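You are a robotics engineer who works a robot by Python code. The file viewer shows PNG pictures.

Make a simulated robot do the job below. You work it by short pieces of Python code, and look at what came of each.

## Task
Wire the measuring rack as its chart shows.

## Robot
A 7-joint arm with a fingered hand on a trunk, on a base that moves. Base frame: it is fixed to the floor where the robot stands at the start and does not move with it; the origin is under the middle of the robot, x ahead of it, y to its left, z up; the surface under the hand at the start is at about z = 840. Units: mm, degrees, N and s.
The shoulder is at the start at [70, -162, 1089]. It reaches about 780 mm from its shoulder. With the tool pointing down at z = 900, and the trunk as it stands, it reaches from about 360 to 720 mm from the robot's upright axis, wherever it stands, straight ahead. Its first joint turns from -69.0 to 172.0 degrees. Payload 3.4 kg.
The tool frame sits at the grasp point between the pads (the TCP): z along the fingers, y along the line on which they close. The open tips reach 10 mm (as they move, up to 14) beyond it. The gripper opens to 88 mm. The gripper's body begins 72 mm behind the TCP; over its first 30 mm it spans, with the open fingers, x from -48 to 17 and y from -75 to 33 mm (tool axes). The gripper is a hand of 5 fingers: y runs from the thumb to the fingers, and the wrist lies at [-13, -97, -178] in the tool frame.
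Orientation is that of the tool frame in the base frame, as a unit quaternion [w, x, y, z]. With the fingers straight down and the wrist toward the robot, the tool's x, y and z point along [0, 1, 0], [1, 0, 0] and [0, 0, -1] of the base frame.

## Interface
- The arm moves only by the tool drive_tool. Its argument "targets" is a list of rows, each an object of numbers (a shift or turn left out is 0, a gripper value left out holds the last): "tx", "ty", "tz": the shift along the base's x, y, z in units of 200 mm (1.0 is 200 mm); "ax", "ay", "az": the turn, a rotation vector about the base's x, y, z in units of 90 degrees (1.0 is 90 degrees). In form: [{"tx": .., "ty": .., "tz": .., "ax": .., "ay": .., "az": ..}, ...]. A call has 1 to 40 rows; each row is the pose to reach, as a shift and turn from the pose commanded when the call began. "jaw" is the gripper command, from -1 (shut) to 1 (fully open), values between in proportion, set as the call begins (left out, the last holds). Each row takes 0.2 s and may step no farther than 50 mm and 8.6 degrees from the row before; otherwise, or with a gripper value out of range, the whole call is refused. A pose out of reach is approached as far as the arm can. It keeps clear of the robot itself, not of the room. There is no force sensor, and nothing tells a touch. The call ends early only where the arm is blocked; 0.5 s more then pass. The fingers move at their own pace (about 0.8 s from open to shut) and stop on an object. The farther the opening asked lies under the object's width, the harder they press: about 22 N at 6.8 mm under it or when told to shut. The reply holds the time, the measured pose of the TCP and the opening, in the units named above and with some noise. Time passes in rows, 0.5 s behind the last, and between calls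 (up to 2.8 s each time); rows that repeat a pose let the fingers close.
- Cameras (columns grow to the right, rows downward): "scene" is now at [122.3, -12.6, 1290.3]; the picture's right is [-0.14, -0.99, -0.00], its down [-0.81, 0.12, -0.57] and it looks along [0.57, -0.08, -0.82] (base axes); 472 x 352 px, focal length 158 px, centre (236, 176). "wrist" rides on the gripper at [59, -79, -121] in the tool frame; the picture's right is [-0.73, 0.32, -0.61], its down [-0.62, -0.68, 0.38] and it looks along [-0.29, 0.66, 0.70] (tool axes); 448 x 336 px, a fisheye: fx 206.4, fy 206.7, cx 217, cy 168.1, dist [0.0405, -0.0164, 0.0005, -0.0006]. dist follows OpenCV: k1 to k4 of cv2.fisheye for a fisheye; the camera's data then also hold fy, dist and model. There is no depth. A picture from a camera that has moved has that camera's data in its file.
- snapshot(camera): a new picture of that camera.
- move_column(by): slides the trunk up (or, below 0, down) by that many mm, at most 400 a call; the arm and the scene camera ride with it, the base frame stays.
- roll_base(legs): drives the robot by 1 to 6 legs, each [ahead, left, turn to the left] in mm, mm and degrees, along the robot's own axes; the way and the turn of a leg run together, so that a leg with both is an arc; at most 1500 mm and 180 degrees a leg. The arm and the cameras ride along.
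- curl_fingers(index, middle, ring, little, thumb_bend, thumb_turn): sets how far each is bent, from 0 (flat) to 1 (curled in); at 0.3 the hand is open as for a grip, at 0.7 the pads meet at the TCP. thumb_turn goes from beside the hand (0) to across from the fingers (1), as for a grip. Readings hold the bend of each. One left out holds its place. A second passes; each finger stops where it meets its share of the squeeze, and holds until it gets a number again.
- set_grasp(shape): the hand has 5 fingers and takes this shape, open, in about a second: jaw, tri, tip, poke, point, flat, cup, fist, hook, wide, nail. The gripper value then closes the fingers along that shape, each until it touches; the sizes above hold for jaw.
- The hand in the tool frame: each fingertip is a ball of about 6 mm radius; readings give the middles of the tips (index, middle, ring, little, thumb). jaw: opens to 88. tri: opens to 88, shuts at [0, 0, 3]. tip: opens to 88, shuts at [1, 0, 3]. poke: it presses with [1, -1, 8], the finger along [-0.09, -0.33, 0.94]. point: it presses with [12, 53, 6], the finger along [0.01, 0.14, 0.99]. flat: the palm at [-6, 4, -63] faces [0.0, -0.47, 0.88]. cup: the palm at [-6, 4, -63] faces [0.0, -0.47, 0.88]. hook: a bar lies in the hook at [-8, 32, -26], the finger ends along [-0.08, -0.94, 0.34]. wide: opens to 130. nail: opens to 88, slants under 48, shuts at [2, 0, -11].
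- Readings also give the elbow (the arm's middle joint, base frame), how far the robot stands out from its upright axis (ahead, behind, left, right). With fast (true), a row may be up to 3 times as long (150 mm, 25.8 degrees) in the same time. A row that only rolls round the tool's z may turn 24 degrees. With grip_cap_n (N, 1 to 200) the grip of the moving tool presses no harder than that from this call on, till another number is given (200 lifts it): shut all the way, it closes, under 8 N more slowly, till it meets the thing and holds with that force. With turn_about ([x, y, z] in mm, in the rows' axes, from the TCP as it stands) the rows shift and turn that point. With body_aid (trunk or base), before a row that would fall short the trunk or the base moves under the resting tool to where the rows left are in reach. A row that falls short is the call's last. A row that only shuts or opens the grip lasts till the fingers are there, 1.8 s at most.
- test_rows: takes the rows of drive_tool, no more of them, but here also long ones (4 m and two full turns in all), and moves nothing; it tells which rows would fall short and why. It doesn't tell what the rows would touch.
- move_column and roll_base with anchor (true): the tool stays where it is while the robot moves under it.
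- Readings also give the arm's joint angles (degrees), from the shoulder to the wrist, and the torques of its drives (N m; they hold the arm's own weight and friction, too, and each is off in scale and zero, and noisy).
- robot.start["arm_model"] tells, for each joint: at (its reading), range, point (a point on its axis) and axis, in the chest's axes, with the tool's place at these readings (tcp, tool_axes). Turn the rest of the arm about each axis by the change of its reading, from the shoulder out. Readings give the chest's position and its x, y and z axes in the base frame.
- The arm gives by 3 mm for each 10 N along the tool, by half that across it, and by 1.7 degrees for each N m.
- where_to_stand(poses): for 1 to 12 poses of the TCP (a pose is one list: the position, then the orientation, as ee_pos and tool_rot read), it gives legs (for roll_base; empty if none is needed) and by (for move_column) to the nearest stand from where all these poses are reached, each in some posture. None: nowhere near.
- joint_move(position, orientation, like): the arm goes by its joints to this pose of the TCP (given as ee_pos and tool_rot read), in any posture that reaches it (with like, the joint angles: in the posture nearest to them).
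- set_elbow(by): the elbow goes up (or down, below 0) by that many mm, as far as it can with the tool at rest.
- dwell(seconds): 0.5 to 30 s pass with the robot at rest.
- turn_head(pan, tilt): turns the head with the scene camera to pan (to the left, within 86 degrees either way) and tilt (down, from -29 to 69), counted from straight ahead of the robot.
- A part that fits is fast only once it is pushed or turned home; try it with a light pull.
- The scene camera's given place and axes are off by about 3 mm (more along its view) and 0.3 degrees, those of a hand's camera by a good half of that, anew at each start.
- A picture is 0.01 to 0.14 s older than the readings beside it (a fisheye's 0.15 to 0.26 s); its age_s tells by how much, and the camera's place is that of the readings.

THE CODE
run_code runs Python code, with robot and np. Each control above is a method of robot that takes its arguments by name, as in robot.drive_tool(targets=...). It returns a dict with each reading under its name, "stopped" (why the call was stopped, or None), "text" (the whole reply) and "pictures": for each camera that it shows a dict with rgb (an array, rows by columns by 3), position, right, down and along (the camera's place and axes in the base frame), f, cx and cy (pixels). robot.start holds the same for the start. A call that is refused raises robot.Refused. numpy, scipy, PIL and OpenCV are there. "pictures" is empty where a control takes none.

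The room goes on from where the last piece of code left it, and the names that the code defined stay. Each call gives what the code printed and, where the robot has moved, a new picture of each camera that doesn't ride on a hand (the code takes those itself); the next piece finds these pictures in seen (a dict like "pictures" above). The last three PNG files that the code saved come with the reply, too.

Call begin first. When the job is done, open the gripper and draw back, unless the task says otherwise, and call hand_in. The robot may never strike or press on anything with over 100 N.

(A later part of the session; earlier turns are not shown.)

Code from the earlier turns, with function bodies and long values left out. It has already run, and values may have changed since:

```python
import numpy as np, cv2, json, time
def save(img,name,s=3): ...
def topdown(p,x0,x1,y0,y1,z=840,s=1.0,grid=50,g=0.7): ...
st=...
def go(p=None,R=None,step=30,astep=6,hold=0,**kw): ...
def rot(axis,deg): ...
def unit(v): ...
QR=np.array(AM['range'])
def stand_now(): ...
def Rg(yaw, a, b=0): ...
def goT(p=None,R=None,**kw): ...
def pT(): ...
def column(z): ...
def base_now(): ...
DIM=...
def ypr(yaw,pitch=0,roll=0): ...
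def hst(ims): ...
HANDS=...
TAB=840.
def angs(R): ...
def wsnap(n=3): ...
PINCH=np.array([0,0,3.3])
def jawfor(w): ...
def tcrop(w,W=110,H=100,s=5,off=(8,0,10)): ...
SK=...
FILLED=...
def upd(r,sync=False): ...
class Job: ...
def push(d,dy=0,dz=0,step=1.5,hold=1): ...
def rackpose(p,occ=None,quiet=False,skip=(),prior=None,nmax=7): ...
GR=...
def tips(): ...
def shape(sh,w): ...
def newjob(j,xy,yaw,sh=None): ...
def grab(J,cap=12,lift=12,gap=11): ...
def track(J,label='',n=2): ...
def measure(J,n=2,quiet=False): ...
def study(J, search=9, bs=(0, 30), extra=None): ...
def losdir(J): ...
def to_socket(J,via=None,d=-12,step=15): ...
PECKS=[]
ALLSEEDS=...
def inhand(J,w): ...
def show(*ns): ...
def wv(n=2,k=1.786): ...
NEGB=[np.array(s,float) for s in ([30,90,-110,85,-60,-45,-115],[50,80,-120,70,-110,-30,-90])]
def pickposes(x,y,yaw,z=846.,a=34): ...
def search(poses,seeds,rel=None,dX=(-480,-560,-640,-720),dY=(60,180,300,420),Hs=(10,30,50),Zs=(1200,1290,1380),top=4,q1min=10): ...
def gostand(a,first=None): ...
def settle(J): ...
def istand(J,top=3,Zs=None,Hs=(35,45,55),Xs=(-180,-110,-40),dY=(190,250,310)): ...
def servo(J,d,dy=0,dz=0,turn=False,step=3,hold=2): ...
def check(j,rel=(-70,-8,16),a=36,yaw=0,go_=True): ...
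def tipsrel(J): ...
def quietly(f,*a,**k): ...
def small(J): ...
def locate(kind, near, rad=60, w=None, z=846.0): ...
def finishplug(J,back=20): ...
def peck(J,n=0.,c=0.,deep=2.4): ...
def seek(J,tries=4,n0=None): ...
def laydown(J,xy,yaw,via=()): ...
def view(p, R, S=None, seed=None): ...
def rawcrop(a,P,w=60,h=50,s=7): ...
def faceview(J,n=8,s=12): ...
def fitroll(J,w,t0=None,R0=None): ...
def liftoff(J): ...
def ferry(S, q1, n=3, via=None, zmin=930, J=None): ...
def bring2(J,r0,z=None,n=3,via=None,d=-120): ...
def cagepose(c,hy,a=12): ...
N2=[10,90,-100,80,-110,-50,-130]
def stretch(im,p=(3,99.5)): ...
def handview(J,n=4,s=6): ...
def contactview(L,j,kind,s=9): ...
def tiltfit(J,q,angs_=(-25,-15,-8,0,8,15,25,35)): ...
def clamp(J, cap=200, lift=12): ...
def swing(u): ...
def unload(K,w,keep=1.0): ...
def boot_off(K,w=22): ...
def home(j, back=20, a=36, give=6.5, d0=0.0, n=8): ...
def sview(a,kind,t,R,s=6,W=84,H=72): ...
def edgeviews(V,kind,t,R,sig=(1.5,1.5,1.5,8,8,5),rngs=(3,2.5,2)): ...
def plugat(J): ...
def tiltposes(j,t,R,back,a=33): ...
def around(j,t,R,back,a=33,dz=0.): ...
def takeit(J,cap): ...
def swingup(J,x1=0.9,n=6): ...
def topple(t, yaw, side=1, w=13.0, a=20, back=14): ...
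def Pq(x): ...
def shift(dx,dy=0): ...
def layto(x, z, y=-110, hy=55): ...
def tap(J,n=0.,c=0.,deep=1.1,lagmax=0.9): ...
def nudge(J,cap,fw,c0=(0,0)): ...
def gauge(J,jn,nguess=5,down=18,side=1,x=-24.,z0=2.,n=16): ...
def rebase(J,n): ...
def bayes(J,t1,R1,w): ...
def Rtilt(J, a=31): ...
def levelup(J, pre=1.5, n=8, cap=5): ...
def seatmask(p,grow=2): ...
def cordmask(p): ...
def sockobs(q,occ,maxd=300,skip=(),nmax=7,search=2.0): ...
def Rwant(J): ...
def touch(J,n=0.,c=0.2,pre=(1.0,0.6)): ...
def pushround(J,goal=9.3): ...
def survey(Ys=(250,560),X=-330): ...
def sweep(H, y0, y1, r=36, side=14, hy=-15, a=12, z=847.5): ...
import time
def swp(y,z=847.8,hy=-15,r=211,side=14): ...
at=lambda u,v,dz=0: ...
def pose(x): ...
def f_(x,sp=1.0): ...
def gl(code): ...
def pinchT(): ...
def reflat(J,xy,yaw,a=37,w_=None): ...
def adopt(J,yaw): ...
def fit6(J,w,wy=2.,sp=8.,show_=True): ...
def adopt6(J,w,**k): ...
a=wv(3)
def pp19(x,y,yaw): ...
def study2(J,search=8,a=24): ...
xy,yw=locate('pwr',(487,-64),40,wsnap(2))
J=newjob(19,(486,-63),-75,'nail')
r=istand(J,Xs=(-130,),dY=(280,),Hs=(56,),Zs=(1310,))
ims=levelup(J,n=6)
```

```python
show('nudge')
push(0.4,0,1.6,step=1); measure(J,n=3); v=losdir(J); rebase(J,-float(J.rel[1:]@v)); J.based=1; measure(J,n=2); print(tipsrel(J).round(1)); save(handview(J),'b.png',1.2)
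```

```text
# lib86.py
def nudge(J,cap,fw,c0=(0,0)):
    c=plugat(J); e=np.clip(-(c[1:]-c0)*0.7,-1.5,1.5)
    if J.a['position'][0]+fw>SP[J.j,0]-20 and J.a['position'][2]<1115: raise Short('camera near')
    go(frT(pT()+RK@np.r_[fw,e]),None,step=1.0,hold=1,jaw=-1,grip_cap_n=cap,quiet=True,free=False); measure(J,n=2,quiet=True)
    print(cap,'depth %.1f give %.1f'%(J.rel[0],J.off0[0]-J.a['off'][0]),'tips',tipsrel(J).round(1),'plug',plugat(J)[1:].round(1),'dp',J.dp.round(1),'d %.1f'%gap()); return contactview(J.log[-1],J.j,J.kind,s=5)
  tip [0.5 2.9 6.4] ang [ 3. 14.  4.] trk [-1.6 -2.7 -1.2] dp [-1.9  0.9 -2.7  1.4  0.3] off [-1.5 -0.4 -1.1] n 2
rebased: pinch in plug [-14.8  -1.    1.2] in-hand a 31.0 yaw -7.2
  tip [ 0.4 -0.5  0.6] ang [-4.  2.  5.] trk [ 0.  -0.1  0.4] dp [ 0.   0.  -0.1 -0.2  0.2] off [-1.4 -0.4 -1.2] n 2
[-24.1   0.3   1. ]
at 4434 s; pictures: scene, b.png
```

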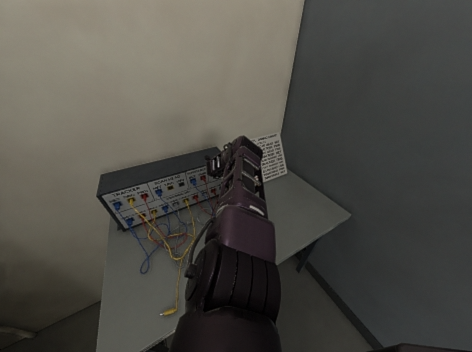

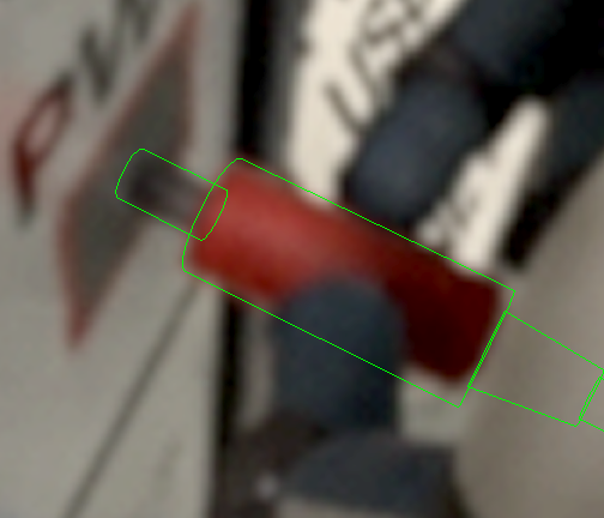

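```python
push(-8,0,-1,step=2,hold=1); i0=tcrop(wsnap(1),s=3); print(tips())
goT(pT()+[-45,-25,-40],step=9,quiet=True,free=False); goT(pT()+[-45,-40,-30],Rg(-20,30),step=9,astep=3,quiet=True,free=False); i1=tcrop(wsnap(1),s=3); print(tips(),pT().round())
quietly(column,stand_now()[3]-65); i2=tcrop(wsnap(1),s=3); print(tips(),pT().round(),st.q.round()); save(hst([i0,i1,i2]),'a.png',1); save(wv(2),'b.png',1)
```

```text
ix [3.0, 7.2, -9.3] th [2.5, -13.0, -11.8] d 20.4 w 7.3
ix [3.2, 8.8, -9.5] th [2.5, -13.0, -11.8] d 21.9 w 5.8 [520. -64. 936.]
ix [3.1, 7.2, -10.0] th [2.5, -13.0, -11.8] d 20.3 w 5.0 [522. -65. 873.] [  21.   93.  -91.   67. -111.   48.   -0.]
at 4441 s; pictures: scene, a.png, b.png
```

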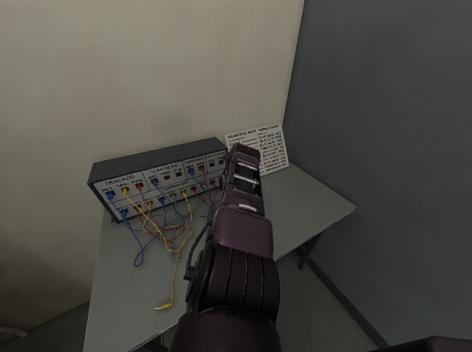

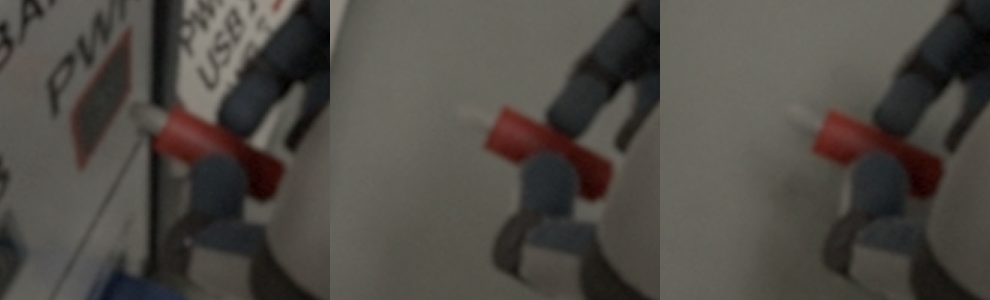

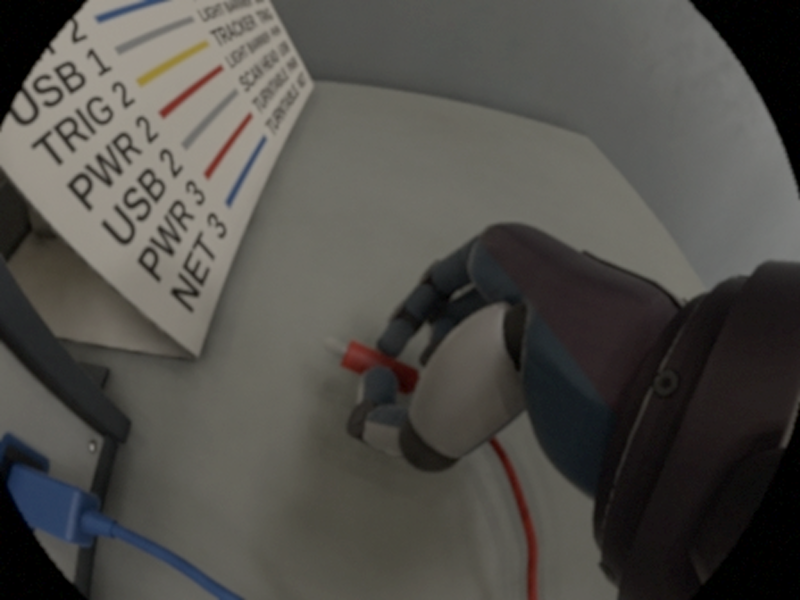

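```python
R=Rg(-25,19,-2.5); pl=np.array([st.last['fingertips'][0],st.last['fingertips'][4]]).mean(0); at=lambda z:np.array([505,-70,z])-R@pl
goT(at(866),R,step=6,astep=3,hold=2,quiet=True,free=False); a_=rackpose(wsnap(3),quiet=True); o=a_['off']; print(o.round(1),a_.get('n'))
goT(at(853)-o,step=4,hold=2,quiet=True,free=False); ims=[]
for z in (851,849,847.5,846,845,844,843):
    goT(at(z)-o,step=2,hold=2,quiet=True,free=False); w=wsnap(2); inhand(J,w); print(z,'trk',J.x2.round(1),tips(),np.round(st.last['joint torques'][1],1)); ims.append(stretch(tcrop(w,s=3))[40:260,60:300])
save(np.vstack([np.hstack(ims[:4]),np.hstack(ims[3:])]),'a.png',1.2)
```

```text
[-1.  -0.  -2.6] None
851 trk [ 0.6 -0.6 -3.9] ix [3.1, 7.2, -10.0] th [2.5, -13.0, -11.8] d 20.3 w 4.9 11.4
849 trk [ 0.3 -0.1 -1.4] ix [3.1, 7.2, -10.0] th [2.5, -13.0, -11.8] d 20.3 w 5.1 10.4
847.5 trk [0.6 0.  0.2] ix [3.3, 6.9, -10.2] th [2.5, -13.0, -11.8] d 20.0 w 5.3 10.3
846 trk [ 0.9  0.8 -0.1] ix [3.3, 6.9, -10.2] th [3.8, -12.3, -12.7] d 19.4 w 5.9 9.1
845 trk [0.6 1.  0. ] ix [3.3, 6.9, -10.2] th [3.8, -12.3, -12.7] d 19.4 w 6.1 8.8
844 trk [0.5 1.3 0.5] ix [3.3, 6.9, -10.2] th [3.8, -12.3, -12.7] d 19.4 w 6.1 8.5
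843 trk [0.3 1.5 0.9] ix [2.8, 7.5, -11.3] th [3.8, -12.3, -12.7] d 19.9 w 6.6 8.3
at 4449 s; pictures: scene, a.png
```

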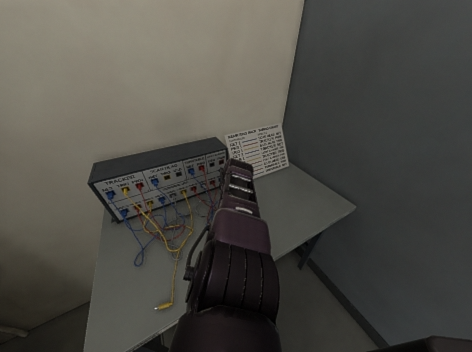

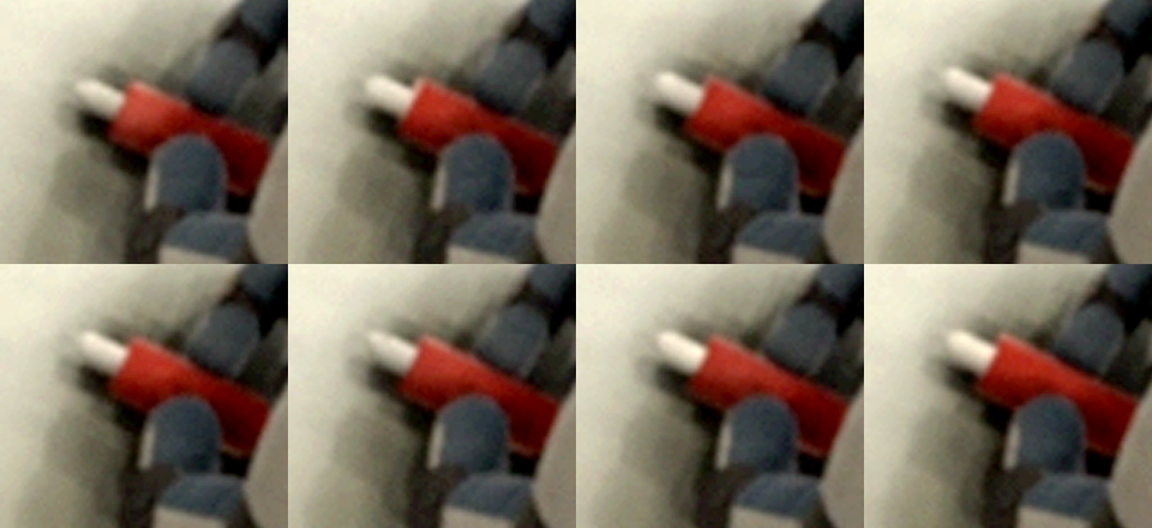

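```python
ims=[]
for cap,z in ((2,843),(1,842),(1,841),(5,841),(5,844),(5,848),(5,858)):
    goT(at(z)-o,step=2.5,hold=3,quiet=True,free=False,jaw=-1,grip_cap_n=cap); w=wsnap(2); inhand(J,w); print(cap,z,'trk',J.x2.round(1),tips(),np.round(st.last['joint torques'][1],1)); ims.append(stretch(tcrop(w,s=3))[40:260,60:300])
save(np.vstack([np.hstack(ims[:4]),np.hstack(ims[3:])]),'a.png',1.2)
```

```text
2 843 trk [-0.3  2.2  0.3] ix [2.7, 6.7, -11.0] th [2.2, -13.5, -12.6] d 20.3 w 6.2 8.6
1 842 trk [-0.2  2.7  1.5] ix [2.7, 6.7, -11.0] th [2.2, -13.5, -12.6] d 20.3 w 7.2 8.2
1 841 trk [-0.2  2.7  1.5] ix [2.7, 6.7, -11.0] th [2.2, -13.5, -12.6] d 20.3 w 7.2 8.0
5 841 trk [-0.   2.9  1.1] ix [2.7, 6.7, -11.0] th [2.2, -12.4, -12.0] d 19.1 w 6.8 8.5
5 844 trk [-0.   2.7  1. ] ix [2.7, 6.7, -11.0] th [2.2, -12.4, -12.0] d 19.1 w 6.4 9.8
5 848 trk [0.1 1.6 0.4] ix [3.4, 7.8, -9.6] th [2.2, -12.4, -12.0] d 20.4 w 5.3 11.5
5 858 trk [0.  1.6 0.1] ix [3.4, 7.8, -9.6] th [2.2, -12.4, -12.0] d 20.4 w 5.3 11.6
at 4456 s; pictures: scene, a.png
```

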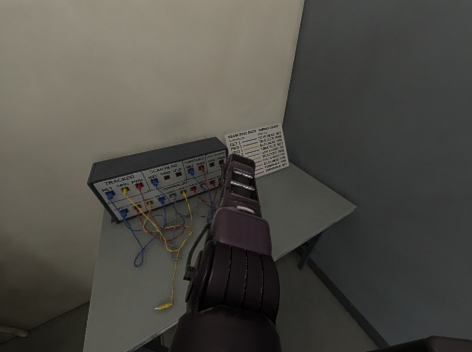

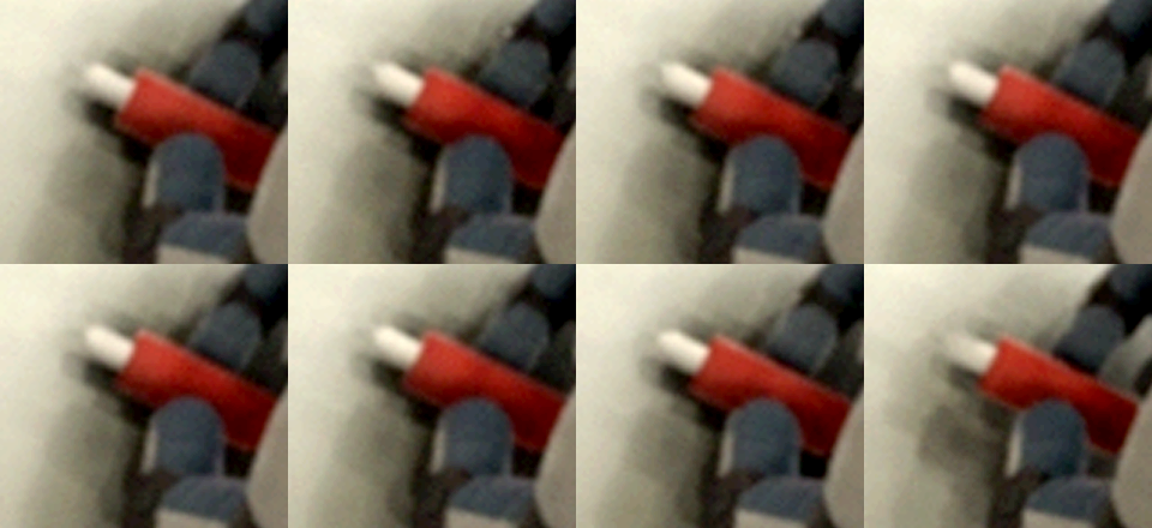

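```python
R=Rg(-48,19,-2); at=lambda z:np.array([522,-72,z])-R@pl
goT(at(858),R,step=6,astep=3.5,hold=1,quiet=True,free=False); goT(at(848.5),R,step=3,hold=2,quiet=True,free=False); print(st.q.round())
go(hold=5,jaw=jawfor(24),quiet=True,free=False); goT(at(848.5)+ypr(-48)@[-14,-4,30],step=8,hold=2,quiet=True,free=False,jaw=jawfor(26))
a=wv(3); save(a,'a.png',1); xy,yw=locate('pwr',(533,-85),45,st.w); print(xy,yw); print(DIM['pwr'],GR['nail'])
```

```text
Traceback (most recent call last):
  File "code611", line 2, in <module>
    goT(at(858),R,step=6,astep=3.5,hold=1,quiet=True,free=False); goT(at(848.5),R,step=3,hold=2,quiet=True,free=False); print(st.q.round())
    ~~~^^^^^^^^^^^^^^^^^^^^^^^^^^^^^^^^^^^^^^^^^^^^^^^^^^^^^^^^^
Short: PRETEST would fall short: row 6, 7 (row 6: the arm is stretched; short by 5.0 mm and 5.0 degrees; the last pose is in reach with the trunk moved by -100.0 mm; with body_aid the robot looks for a place from which the rows are in reach)
at 4456 s; pictures: scene
```

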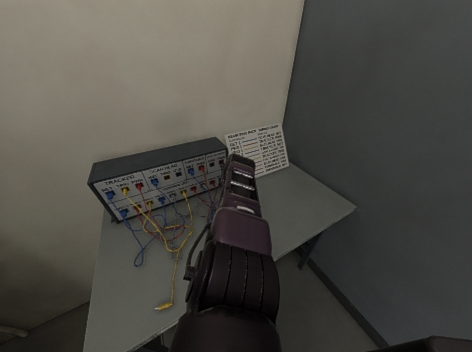

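```python
def creep(dx,dy,dh=0.,dz=0.):
    if dz: upd(robot.move_column(by=float(dz),anchor=True),True)
    b_=base_now(); d_=(rot([0,0,1],-b_[2]+1e-9)@np.array([dx,dy,0.]))[:2]
    r_=robot.roll_base(legs=[[float(d_[0]),float(d_[1]),float(dh)]],anchor=True); upd(r_,True); print(r_['stopped'],stand_now().round(),pT().round(),st.q.round())
goT(pT()+[0,0,12],step=6,hold=1,quiet=True,free=False); print(stand_now().round()); creep(105,10,0,-45); print(tips())
goT(at(862),R,step=6,astep=3.5,hold=1,quiet=True,free=False); goT(at(848.5),R,step=3,hold=2,quiet=True,free=False); print(st.q.round())
go(hold=5,jaw=jawfor(24),quiet=True,free=False); goT(at(848.5)+ypr(-48)@[-14,-4,30],step=8,hold=2,quiet=True,free=False,jaw=jawfor(26))
a=wv(3); save(a,'a.png',1); xy,yw=locate('pwr',(533,-85),45,st.w); print(xy,yw); print(DIM['pwr'],GR['nail'])
```

```text
[-129.  280.   56. 1243.]
None [ -23.  292.   56. 1198.] [505. -73. 860.] [  20.  108.  -99.   94. -108.   48.    3.]
ix [3.4, 7.8, -9.6] th [2.2, -12.4, -12.0] d 20.4 w 5.3
[ 23.  99. -97.  72. -82.  59.  -5.]
[532.45 -85.31] -59.72796671327909
[30, 12.4, 12.4, 9.6, 5.5, 5.5] {'P': array([  2.5,  -3.5, -11. ]), 'a': 34, 'zc': 846.3, 'back': 20, 'dz': -0.2}
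at 4468 s; pictures: scene, a.png
```

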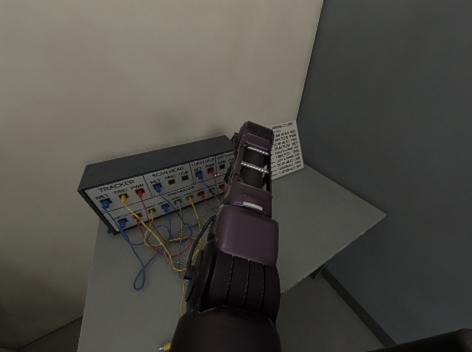

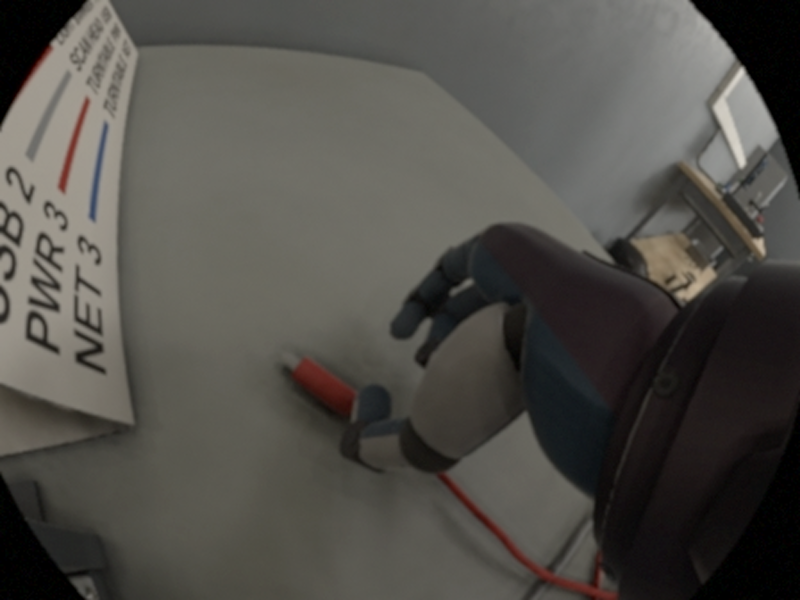

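```python
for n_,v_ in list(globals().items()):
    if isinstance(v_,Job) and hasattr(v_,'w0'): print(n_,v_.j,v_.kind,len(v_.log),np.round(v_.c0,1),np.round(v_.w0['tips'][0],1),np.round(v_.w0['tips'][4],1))
print(type(PINCH), PINCH if not isinstance(PINCH,list) else len(PINCH)); print(type(HANDS),len(HANDS))
print([(p[0],p[2],round(p[3],1),round(p[4],1),round(p[5],1)) for p in PECKS if SK[p[0]] in('pwr','trig')])
```

```text
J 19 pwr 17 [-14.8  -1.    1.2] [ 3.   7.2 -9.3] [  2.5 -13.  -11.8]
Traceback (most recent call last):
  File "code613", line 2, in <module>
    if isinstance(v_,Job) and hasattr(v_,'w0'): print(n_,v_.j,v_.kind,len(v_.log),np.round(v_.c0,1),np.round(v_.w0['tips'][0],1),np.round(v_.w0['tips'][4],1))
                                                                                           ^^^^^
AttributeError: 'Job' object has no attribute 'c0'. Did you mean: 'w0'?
at 4468 s; pictures: none, as the robot has not moved
```

```python
J=newjob(19,xy,yw,'nail'); J.hy=None; im=study2(J,a=22); settle(J); print(J.t.round(1),np.round(angs(J.R),1),J.off.round(1),st.q.round())
J.back=18.5; J.zc=845.6; J.ang_a=19; J.b=-1.5; ims=grab(J,cap=5,lift=8); J.atilt=33; J.b=0
goT(pT()+[0,0,20],step=8,hold=2,quiet=True,free=False); ims.append(track(J,'up')); save(hst(ims),'a.png',1)
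```

```text
views [532.  -84.4 846.9] [-57.4   1.    0. ] pinch z 846.5
fit pwr [531.7 -84.8 846.2] [-57.9   0.    0. ] rms 3.3
[531.7 -84.8 846.2] [-57.9   0.    0. ] [0.4 0.  0.1] [ 24. 104. -93.  78. -79.  66.   5.]
off [0.4 0.4 0.1] shut ix [3.2, 6.9, -10.3] th [3.5, -13.8, -12.2] d 20.8 w 7.0
fit pwr [531.4 -85.1 846.2] [-56.8   0.    0. ] rms 9.5
pinch in plug [-19.3   1.    0.6] in-hand a 19.0
lift trk [-0.2 -0.4 -3.1] dp [-0.3 -0.1 -0.7  3.8  1.3] rms 11 ix [2.9, 8.1, -10.0] th [1.1, -12.5, -11.9] d 20.8 w 6.9
up trk [-0.3 -0.2 -1.5] dp [-0.4 -0.2 -0.5  2.9  2.2] rms 12 ix [2.9, 8.1, -10.0] th [1.1, -12.5, -11.9] d 20.8 w 6.9
at 4479 s; pictures: scene, a.png
```

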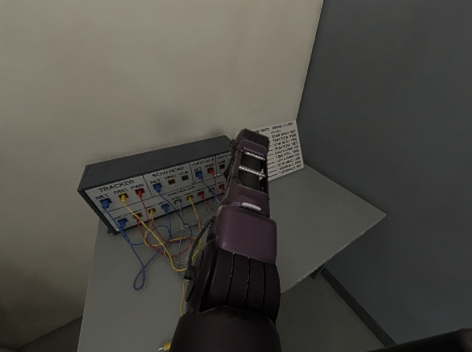

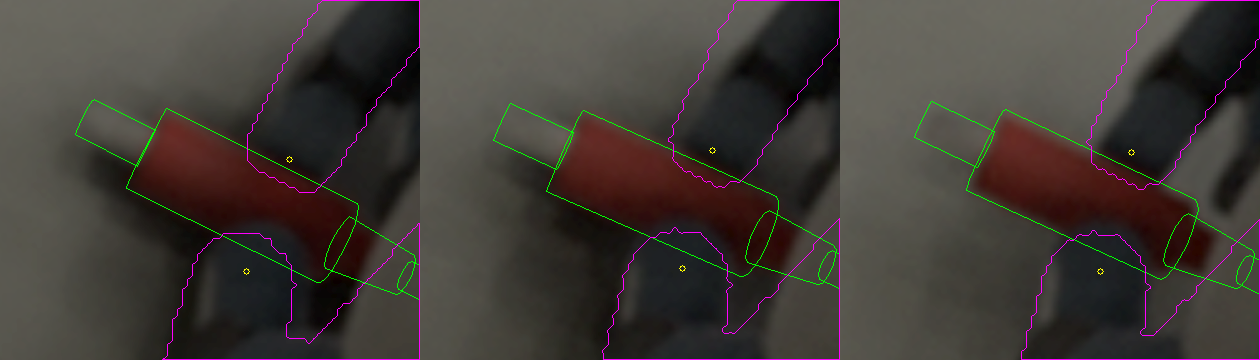

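```python
goT(pT()+[-15,15,25],Rg(-25,24),step=8,astep=3.5,hold=1,quiet=True,free=False); track(J,'turned')
r=istand(J,Xs=(-130,),dY=(280,),Hs=(56,),Zs=(1310,))
bring2(J,r[0],z=930,n=2,via=(500,-30),d=-90); i0=track(J,'there')
to_socket(J,d=-12); servo(J,-5,turn=False); measure(J); save(hst([i0,handview(J)]),'a.png',1); print(tips())
```

```text
turned trk [-0.4 -0.1 -1.3] dp [-0.4 -0.2 -0.4  2.8  2.3] rms 12 ix [2.9, 8.1, -10.0] th [1.1, -12.5, -11.9] d 20.8 w 6.9
27.1 24 (-130, 282, 56, 1310) [  30  105  -91   91 -133   54    6] [  27   89  -75   53 -119   51  -25]
leg 1 [505. -34. 961.] trk [-0.3 -0.3  4.3] dp [-0.3 -0.  -0.5 -1.8  3.5] rms 12 ix [3.2, 7.7, -10.3] th [2.9, -12.5, -11.3] d 20.2 w 6.9
leg 2 [526.  -1. 996.] trk [-0.7 -0.5  0.9] dp [-0.8  0.1 -0.6  1.7  3.9] rms 12 ix [3.2, 8.1, -9.9] th [1.3, -13.1, -12.2] d 21.4 w 6.1
[  26.  106.  -88.   92. -133.   53.    7.] [526.  -1. 996.]
there trk [-0.6 -0.6  0.8] dp [-0.7  0.2 -0.6  1.7  3.9] rms 13 ix [3.2, 8.1, -9.9] th [1.3, -13.1, -12.2] d 21.4 w 6.1
  tip [-12.   -0.3   0.2] ang [-1. 18.  2.] trk [-0.3 -0.6  1.9] dp [-0.3  0.2 -0.7  1.1  4.5] off [ 0.2  0.1 -0.3] n 3
  tip [-5.5 -0.4 -0.3] ang [-1. 18.  1.] trk [-0.  -0.7  1.4] dp [-0.1  0.2 -0.8  1.4  4.2] off [-0.3 -0.3 -0.4] n 3
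ix [3.2, 8.1, -9.9] th [1.3, -13.1, -12.2] d 21.4 w 6.1
at 4494 s; pictures: scene, a.png
```

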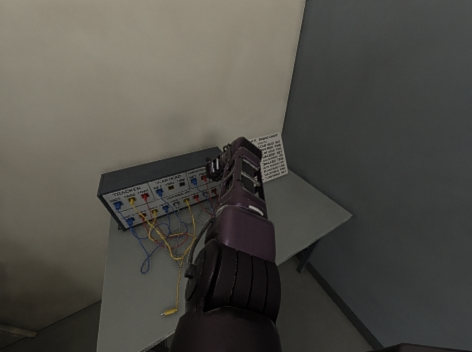

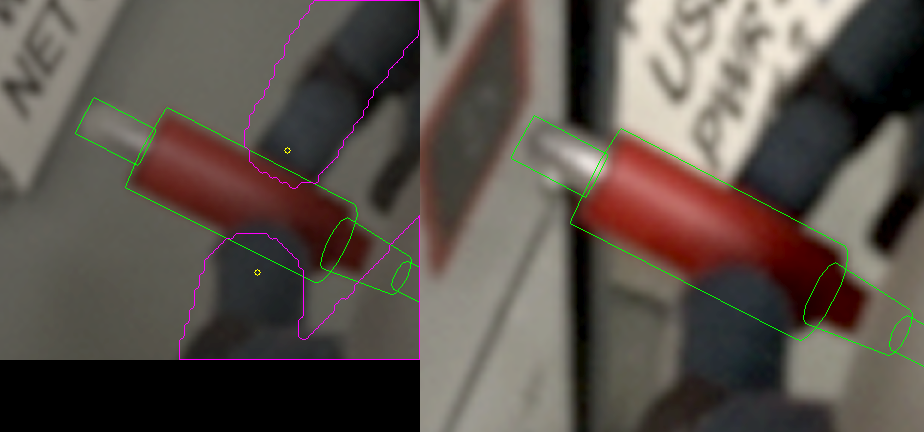

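```python
touch(J,-0.3,0.3,pre=(0.9,0.5)); i0=contactview(J.log[-1],J.j,J.kind,s=5); ims=levelup(J,n=6,pre=1.2); save(hst([i0]+ims),'a.png',1); save(handview(J),'b.png',1.2); print(tips(),J.rel.round(1),J.ang.round(),J.a['off'].round(1),J.off0.round(1))
```

```text
touch [-0.  -0.4  0.4] off0 [-1.5  0.6  0.4]
  tip [ 0.3 -0.1  0.2] ang [-1. 18.  2.] trk [-0.2 -0.7  2.1] dp [-0.3  0.2 -0.8  1.   4.6] off [-1.3  0.1  0.3] n 3
  tip [ 0.9 -0.1  0.3] ang [-1. 18.  1.] trk [-0.7 -0.7  1.7] dp [-0.8  0.2 -0.7  1.2  4.4] off [-0.9 -0.   0.5] n 3
u 0.17 X 1.1 c -0.3 tips [-27.3  -0.3  -6.7] trk [-0.6 -0.8 -1.1] d 21.4
u 0.33 X 1.2 c -0.3 tips [-27.4   0.6  -5.4] trk [-0.3 -0.3 -2.2] d 21.4
u 0.50 X 1.3 c -0.5 tips [-27.6  -0.3  -3.9] trk [ 0.  -0.4 -2.9] d 19.6
u 0.67 X 1.4 c -0.3 tips [-27.4  -0.6  -2.4] trk [-0.3 -0.6 -5.6] d 19.6
u 0.83 X 1.2 c -0.4 tips [-27.3  -0.4  -1.4] trk [-0.6 -0.6 -6.1] d 19.6
u 1.00 X 1.7 c -0.1 tips [-27.2  -0.4   0.3] trk [-0.4 -1.  -8.1] d 19.6
ix [3.2, 8.1, -9.9] th [2.5, -11.4, -12.2] d 19.6 w 6.6 [1.7 2.2 3.8] [ 4. 11. -3.] [-0.8  0.4 -0.1] [-1.5  0.6  0.4]
at 4503 s; pictures: scene, a.png, b.png
```

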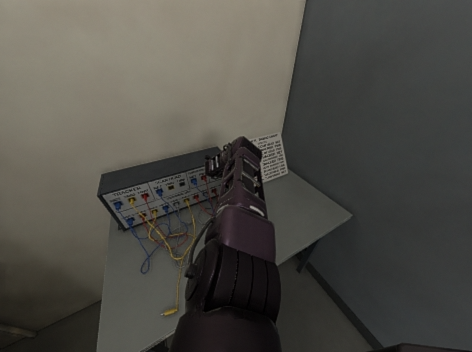

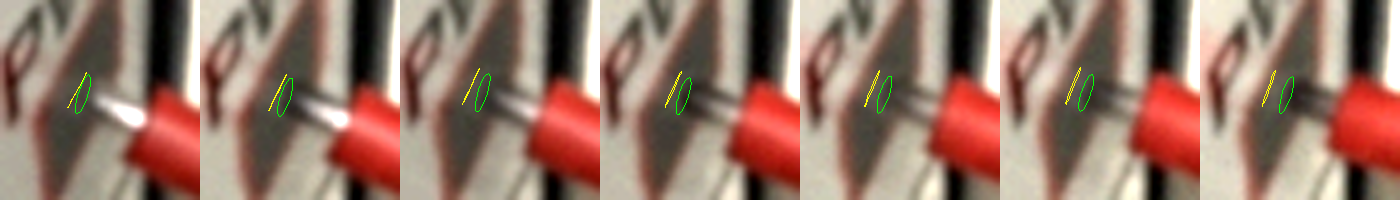

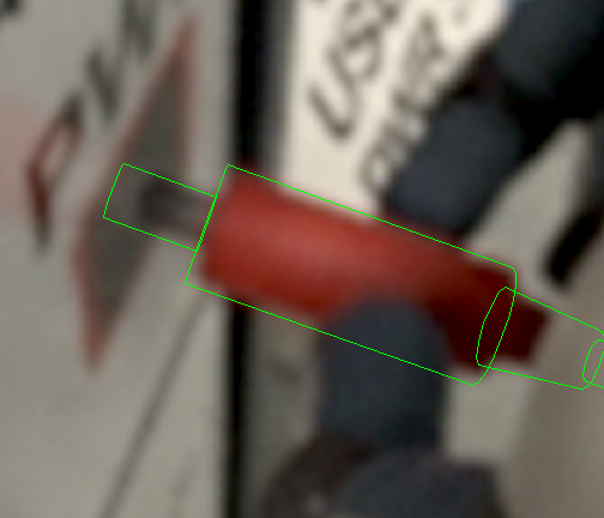

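```python
ims=pushround(J,goal=9.3); save(hst(ims[::2]),'a.png',1); save(handview(J),'b.png',1.2)
```

```text
rebased: pinch in plug [-19.   -0.6   2.1] in-hand a 28.9 yaw 2.7
  tip [ 1.4 -0.1  0.1] ang [-1.  4. -2.] trk [-0.  -0.1 -0.1] dp [-0.   0.  -0.1  0.1 -0. ] off [-0.9  0.4 -0. ] n 2
7 depth 1.7 give -0.4 tips [-26.9  -0.3   1.5] plug [ 0.3 -0.8] dp [-0.1  0.1 -0.2  0.1 -0.1] d 19.6
10 depth 1.8 give 0.2 tips [-26.8  -0.8   2.1] plug [-0.3 -0.1] dp [-0.2  0.  -0.   2.  -1.8] d 19.6
13 depth 2.4 give 0.0 tips [-25.7  -0.5   2.4] plug [-0.1  0.5] dp [-0.7  0.4  0.2  2.5 -2.2] d 18.8
16 depth 2.8 give 0.2 tips [-25.1  -0.1   2.1] plug [0.3 0.3] dp [-0.9  0.3  0.3  1.4 -1.3] d 18.8
19 depth 2.8 give 1.2 tips [-25.   -0.4   2. ] plug [0.1 0.2] dp [-1.   0.4  0.2  1.3 -1.2] d 18.8
200 depth 3.9 give 1.7 tips [-23.9  -0.7   1.4] plug [-0.2 -0.4] dp [-1.   0.4  0.2  1.3 -1.2] d 18.8
200 depth 4.2 give 3.0 tips [-23.6  -0.4   2.1] plug [0.  0.2] dp [-1.   0.4  0.2  1.3 -1.2] d 18.8
200 depth 5.5 give 3.1 tips [-22.6  -1.1   1.8] plug [-0.7  0.5] dp [-1.2  0.3  0.5  3.4 -1. ] d 18.8
200 depth 5.7 give 4.0 tips [-22.   -0.9   1.7] plug [-0.5  0.5] dp [-1.5  0.2  0.6  3.5 -1.1] d 18.8
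200 depth 8.1 give 2.7 tips [-19.   -0.2   0.9] plug [ 0.2 -0.5] dp [-2.1  0.3  0.5  2.   0.3] d 18.8
200 depth 11.8 give 2.8 tips [-16.9   0.5   1.7] plug [0.7 1. ] dp [ 0.3  0.5  1.   0.1 -0.3] d 19.6
200 depth 12.0 give 3.9 tips [-16.3  -0.    1.2] plug [0.2 0.3] dp [-0.2  0.6  1.   0.9 -1. ] d 19.6
200 depth 12.3 give 5.1 tips [-16.   -0.1   1.2] plug [0.2 0.3] dp [-0.3  0.6  0.9  1.3 -1.4] d 19.6
at 4513 s; pictures: scene, a.png, b.png
```

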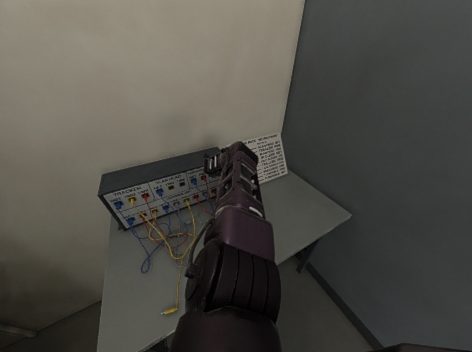

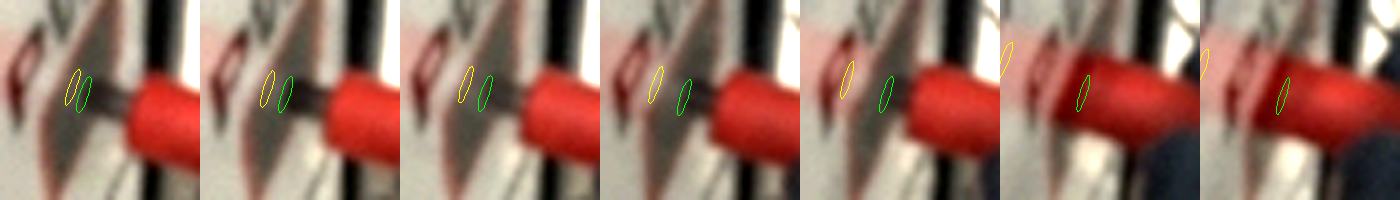

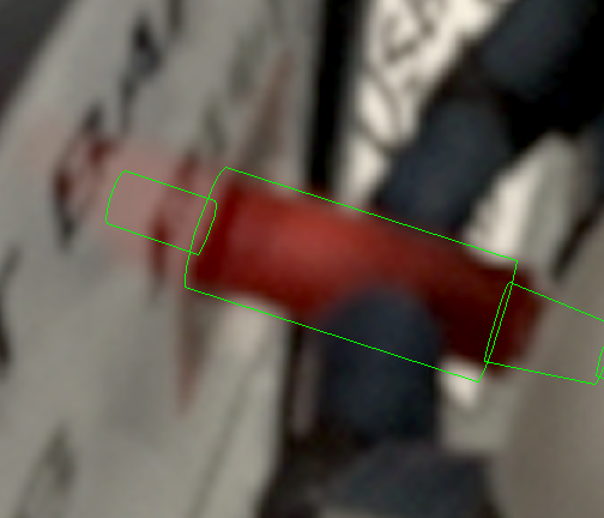

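```python
unload(J,23,1.5); FILLED[19]=0.; im=check(19,(-72,-10,34)); save(im if isinstance(im,np.ndarray) else im[-1],'a.png',1); save(wv(2),'b.png',1); print(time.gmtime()[3:5])
goT(pT()+[-80,0,40],step=16,hold=1,quiet=True); shape('nail',60); ims=survey((460,)); save(ims[0],'c.png',1)
```

```text
LB PWR depth,across,turn [ 0.73 -0.1  -1.17] n 2 off [-0.2 -0.  -0.7]
(9, 32)
at 4530 s; pictures: scene, a.png, b.png, c.png
```

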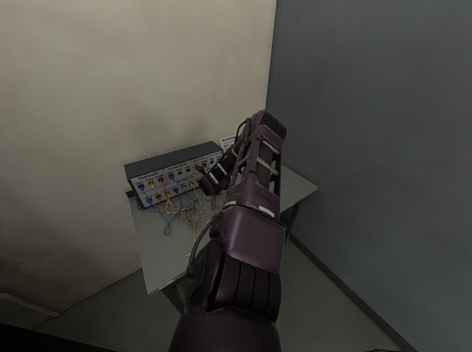

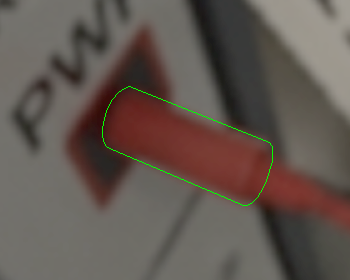

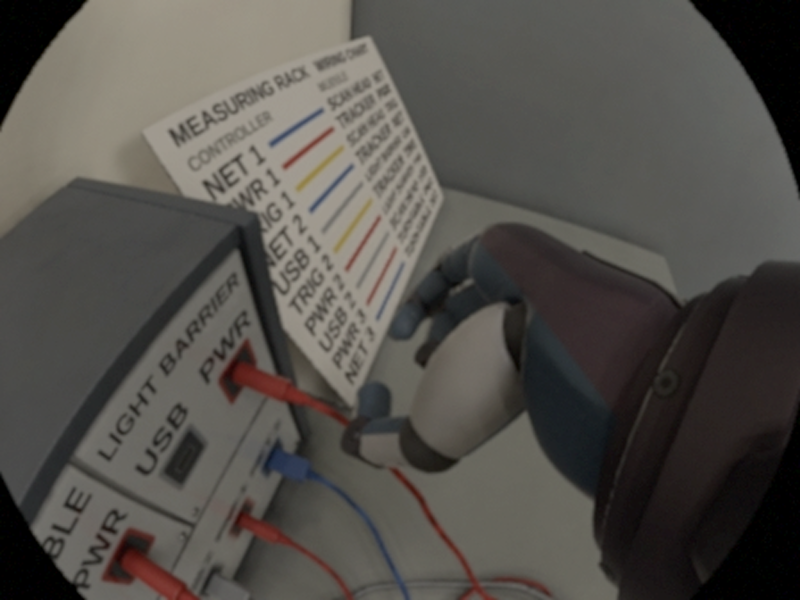

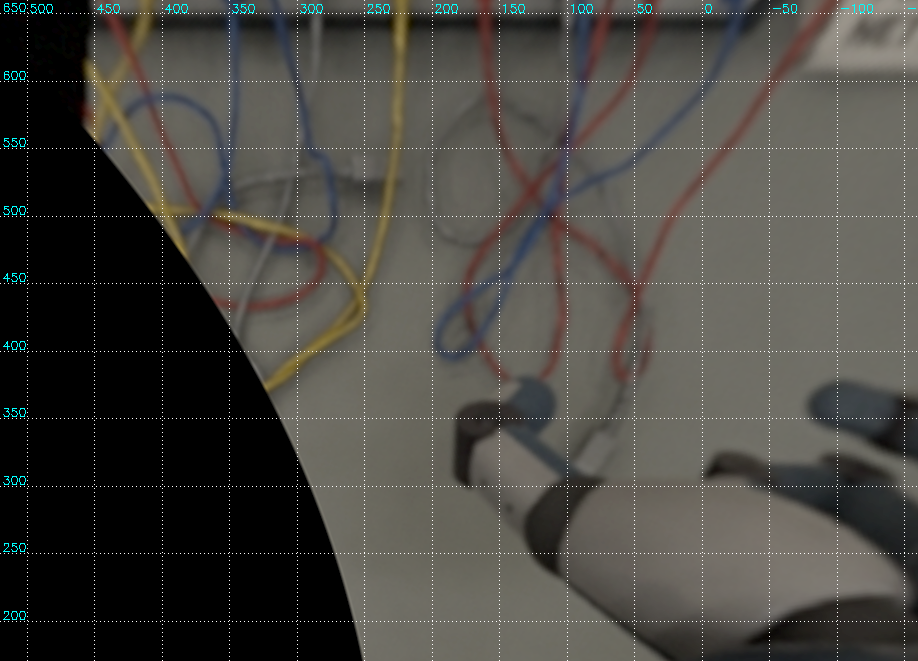

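```python
s_=stand_now(); view(np.array([250,40,985.]),Rg(10,25),S=(-430,300,55,1260)); a=wv(3); save(a,'a.png',1); save(topdown(st.w,220,600,-60,240,z=844,s=2.4),'b.png',1)
r=search(pickposes(305,100,138),[NEGB[0],N2]+list(ALLSEEDS[:4]),dX=(-380,-470,-560),dY=(-380,-280),Hs=(90,115,140),Zs=(1200,1280),top=4)
```

```text
26.0 42 (-136, -280, 115, 1200) [ -2 107 -98  78  55  45 126] [  11  117 -108  105  102   50   65]
18.7 42 (-136, -280, 115, 1200) [   7  107 -103   78   49   43  129] [  20  119 -112  105  100   45   64]
19.4 42 (-46, -280, 115, 1280) [   3  100  -94   92 -105  -27  -80] [  -3  104  -93  115  -56  -60 -140]
17.6 42 (-46, -280, 115, 1200) [  8 115 -95 103  63  26 111] [  20  121 -106  126  120   46   37]
at 4535 s; pictures: scene, a.png, b.png
```

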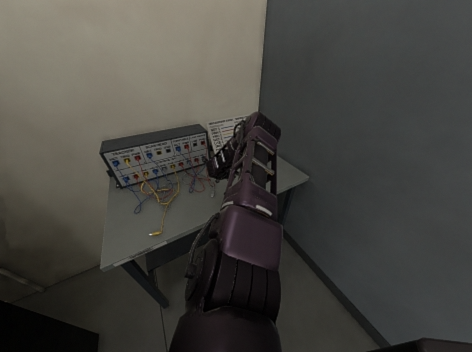

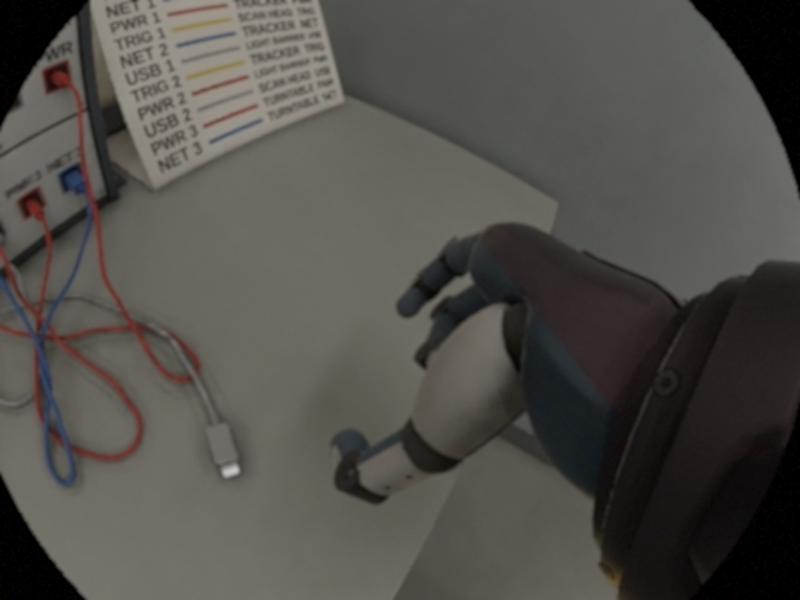

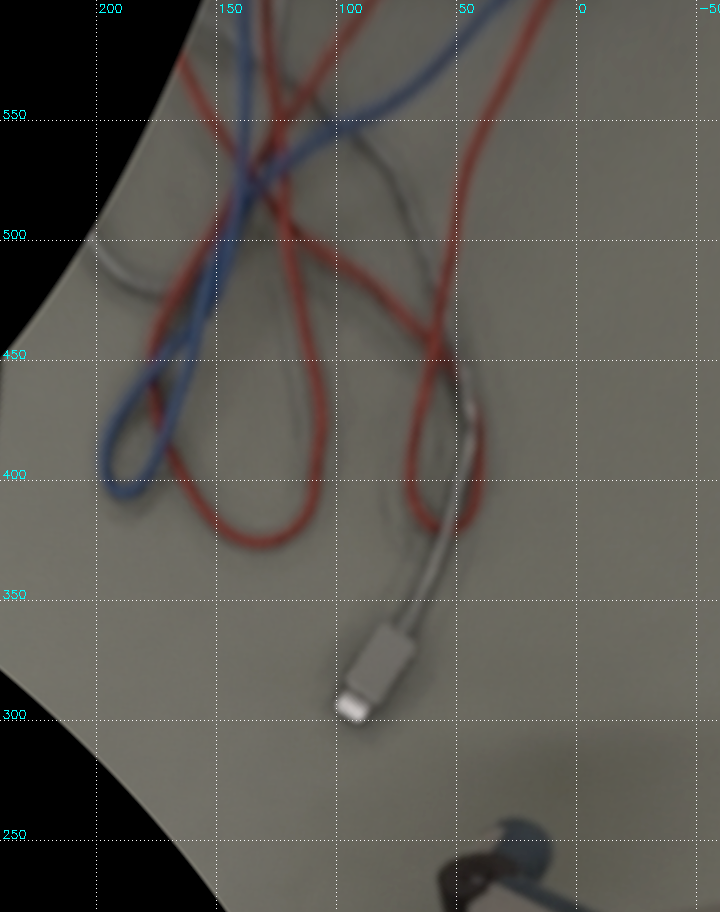

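```python
SN_=np.array([-3,104,-93,115,-56,-60,-140.])
r=search(pickposes(310,90,148),[SN_],dX=(-340,-400,-460),dY=(-380,),Hs=(115,125,135,145),Zs=(1220,1280,1330),top=6); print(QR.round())
for n in ['edge_plane','edge_hand','look','edge_views']: show(n)
```

```text
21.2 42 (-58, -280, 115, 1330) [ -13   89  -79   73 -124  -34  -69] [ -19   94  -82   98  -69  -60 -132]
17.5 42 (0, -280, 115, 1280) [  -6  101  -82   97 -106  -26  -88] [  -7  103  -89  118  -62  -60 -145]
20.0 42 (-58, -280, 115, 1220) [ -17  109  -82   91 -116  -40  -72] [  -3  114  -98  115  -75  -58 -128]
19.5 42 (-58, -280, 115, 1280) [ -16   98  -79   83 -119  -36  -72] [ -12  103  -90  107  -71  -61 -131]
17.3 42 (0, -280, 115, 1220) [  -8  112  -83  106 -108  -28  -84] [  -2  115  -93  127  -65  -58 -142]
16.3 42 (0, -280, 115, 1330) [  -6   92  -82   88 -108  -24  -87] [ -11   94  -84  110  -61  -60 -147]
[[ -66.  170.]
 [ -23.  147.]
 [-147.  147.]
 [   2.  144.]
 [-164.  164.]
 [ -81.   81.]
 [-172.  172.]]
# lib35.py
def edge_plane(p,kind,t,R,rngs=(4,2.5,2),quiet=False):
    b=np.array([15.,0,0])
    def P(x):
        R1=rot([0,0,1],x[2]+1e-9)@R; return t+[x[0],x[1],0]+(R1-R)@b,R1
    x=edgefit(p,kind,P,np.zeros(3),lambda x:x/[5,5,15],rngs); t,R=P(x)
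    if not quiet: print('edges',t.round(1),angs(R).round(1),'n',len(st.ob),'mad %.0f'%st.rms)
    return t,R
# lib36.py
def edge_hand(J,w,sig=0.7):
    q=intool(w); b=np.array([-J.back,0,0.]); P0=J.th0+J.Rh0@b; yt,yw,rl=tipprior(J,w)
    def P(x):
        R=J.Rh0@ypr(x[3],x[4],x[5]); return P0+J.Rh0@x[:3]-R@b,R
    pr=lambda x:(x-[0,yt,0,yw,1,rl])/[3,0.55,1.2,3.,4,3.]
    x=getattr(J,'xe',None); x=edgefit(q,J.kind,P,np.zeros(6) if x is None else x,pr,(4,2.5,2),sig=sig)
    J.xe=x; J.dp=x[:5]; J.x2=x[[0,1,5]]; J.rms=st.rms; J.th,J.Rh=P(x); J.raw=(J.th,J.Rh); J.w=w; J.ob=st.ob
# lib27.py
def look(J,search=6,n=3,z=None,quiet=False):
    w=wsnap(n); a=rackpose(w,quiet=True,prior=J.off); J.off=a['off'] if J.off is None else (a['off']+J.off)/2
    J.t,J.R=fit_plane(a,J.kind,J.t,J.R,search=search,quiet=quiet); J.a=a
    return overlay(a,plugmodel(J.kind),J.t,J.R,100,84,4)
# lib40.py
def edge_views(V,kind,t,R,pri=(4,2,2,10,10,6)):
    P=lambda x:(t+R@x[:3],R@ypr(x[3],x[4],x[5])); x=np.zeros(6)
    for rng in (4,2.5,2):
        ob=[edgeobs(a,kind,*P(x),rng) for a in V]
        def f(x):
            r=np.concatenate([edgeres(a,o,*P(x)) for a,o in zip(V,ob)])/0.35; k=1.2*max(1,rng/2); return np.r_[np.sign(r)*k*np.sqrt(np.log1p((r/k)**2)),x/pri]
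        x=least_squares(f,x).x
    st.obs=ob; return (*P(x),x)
at 4535 s; pictures: none, as the robot has not moved
```

```python
shape('nail',30); gostand(r[3])
J=newjob(15,(310,90),148,'nail'); J.hy=None; J.t[2]=TAB+DIM['usb'][2]/2; im=study(J,8); print(J.t.round(1),np.round(angs(J.R),1),J.off.round(1),st.q.round(),DIM['usb']); save(im,'a.png',1.4); save(wv(3),'b.png',1)
```

```text
stand [ -64. -280.  114. 1282.] tcp [352.  67. 949.] q [ -16.  112.  -84.   94. -117.  -41.  -72.]
views [310.8  89.5 843.5] [145.7  -5.9   0. ] pinch z 845.6
[310.8  89.5 843.5] [145.7  -5.9   0. ] [-0.2 -0.1 -0.6] [ -13.   92.  -90.   91.  -74.  -61. -126.] [29.6, 16, 11, 10.2, 12, 4.5]
at 4552 s; pictures: scene, a.png, b.png
```

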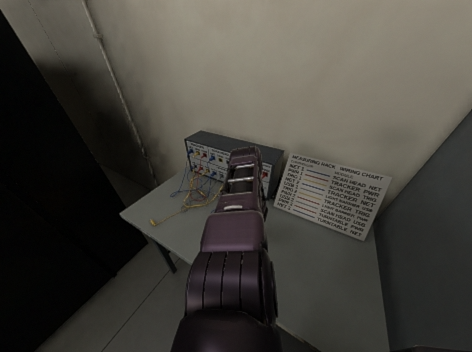

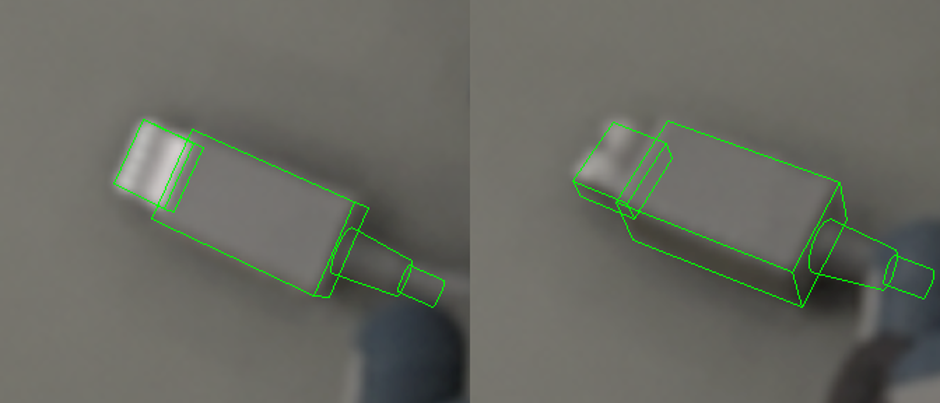

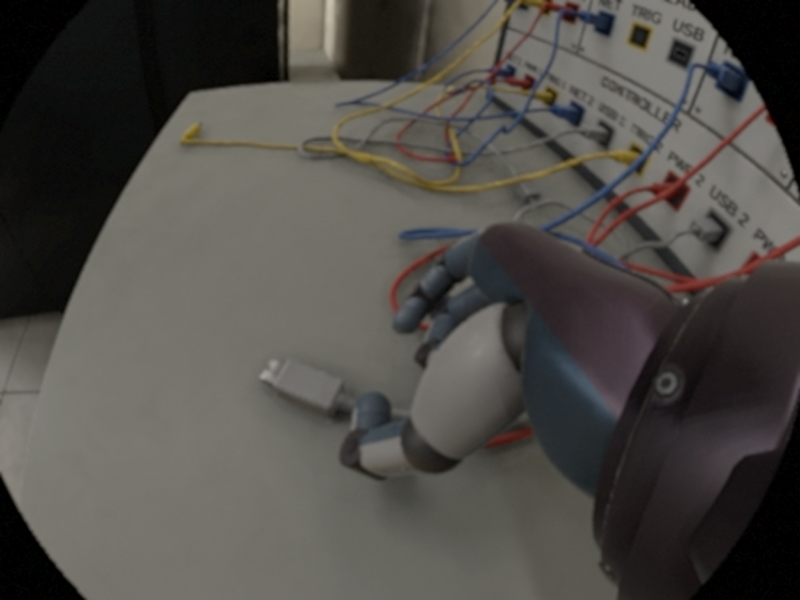

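```python
v_=unit(J.a['position']-J.t); J.t=J.t+v_*0.7/v_[2]; J.back=20; J.zc=846.1; J.ang_a=30; ims=grab(J,cap=200,lift=12); save(hst(ims),'a.png',1); save(handview(J),'b.png',1.2)
```

```text
off [ 0.2 -0.6 -0.6] shut ix [1.4, 9.9, -10.0] th [2.0, -14.4, -10.3] d 24.3 w 10.8
edges [311.2  92.8 844.2] [146.   -5.9   0. ] n 42 mad 16
pinch in plug [-21.    0.5  -0.6] in-hand a 36.1
lift trk [ 0.2  0.2 -1.4] dp [0.2 0.2 0.2 6.1 1.9] rms 24 ix [4.4, 10.2, -9.1] th [0.9, -14.3, -10.8] d 24.8 w 9.0
at 4559 s; pictures: scene, a.png, b.png
```

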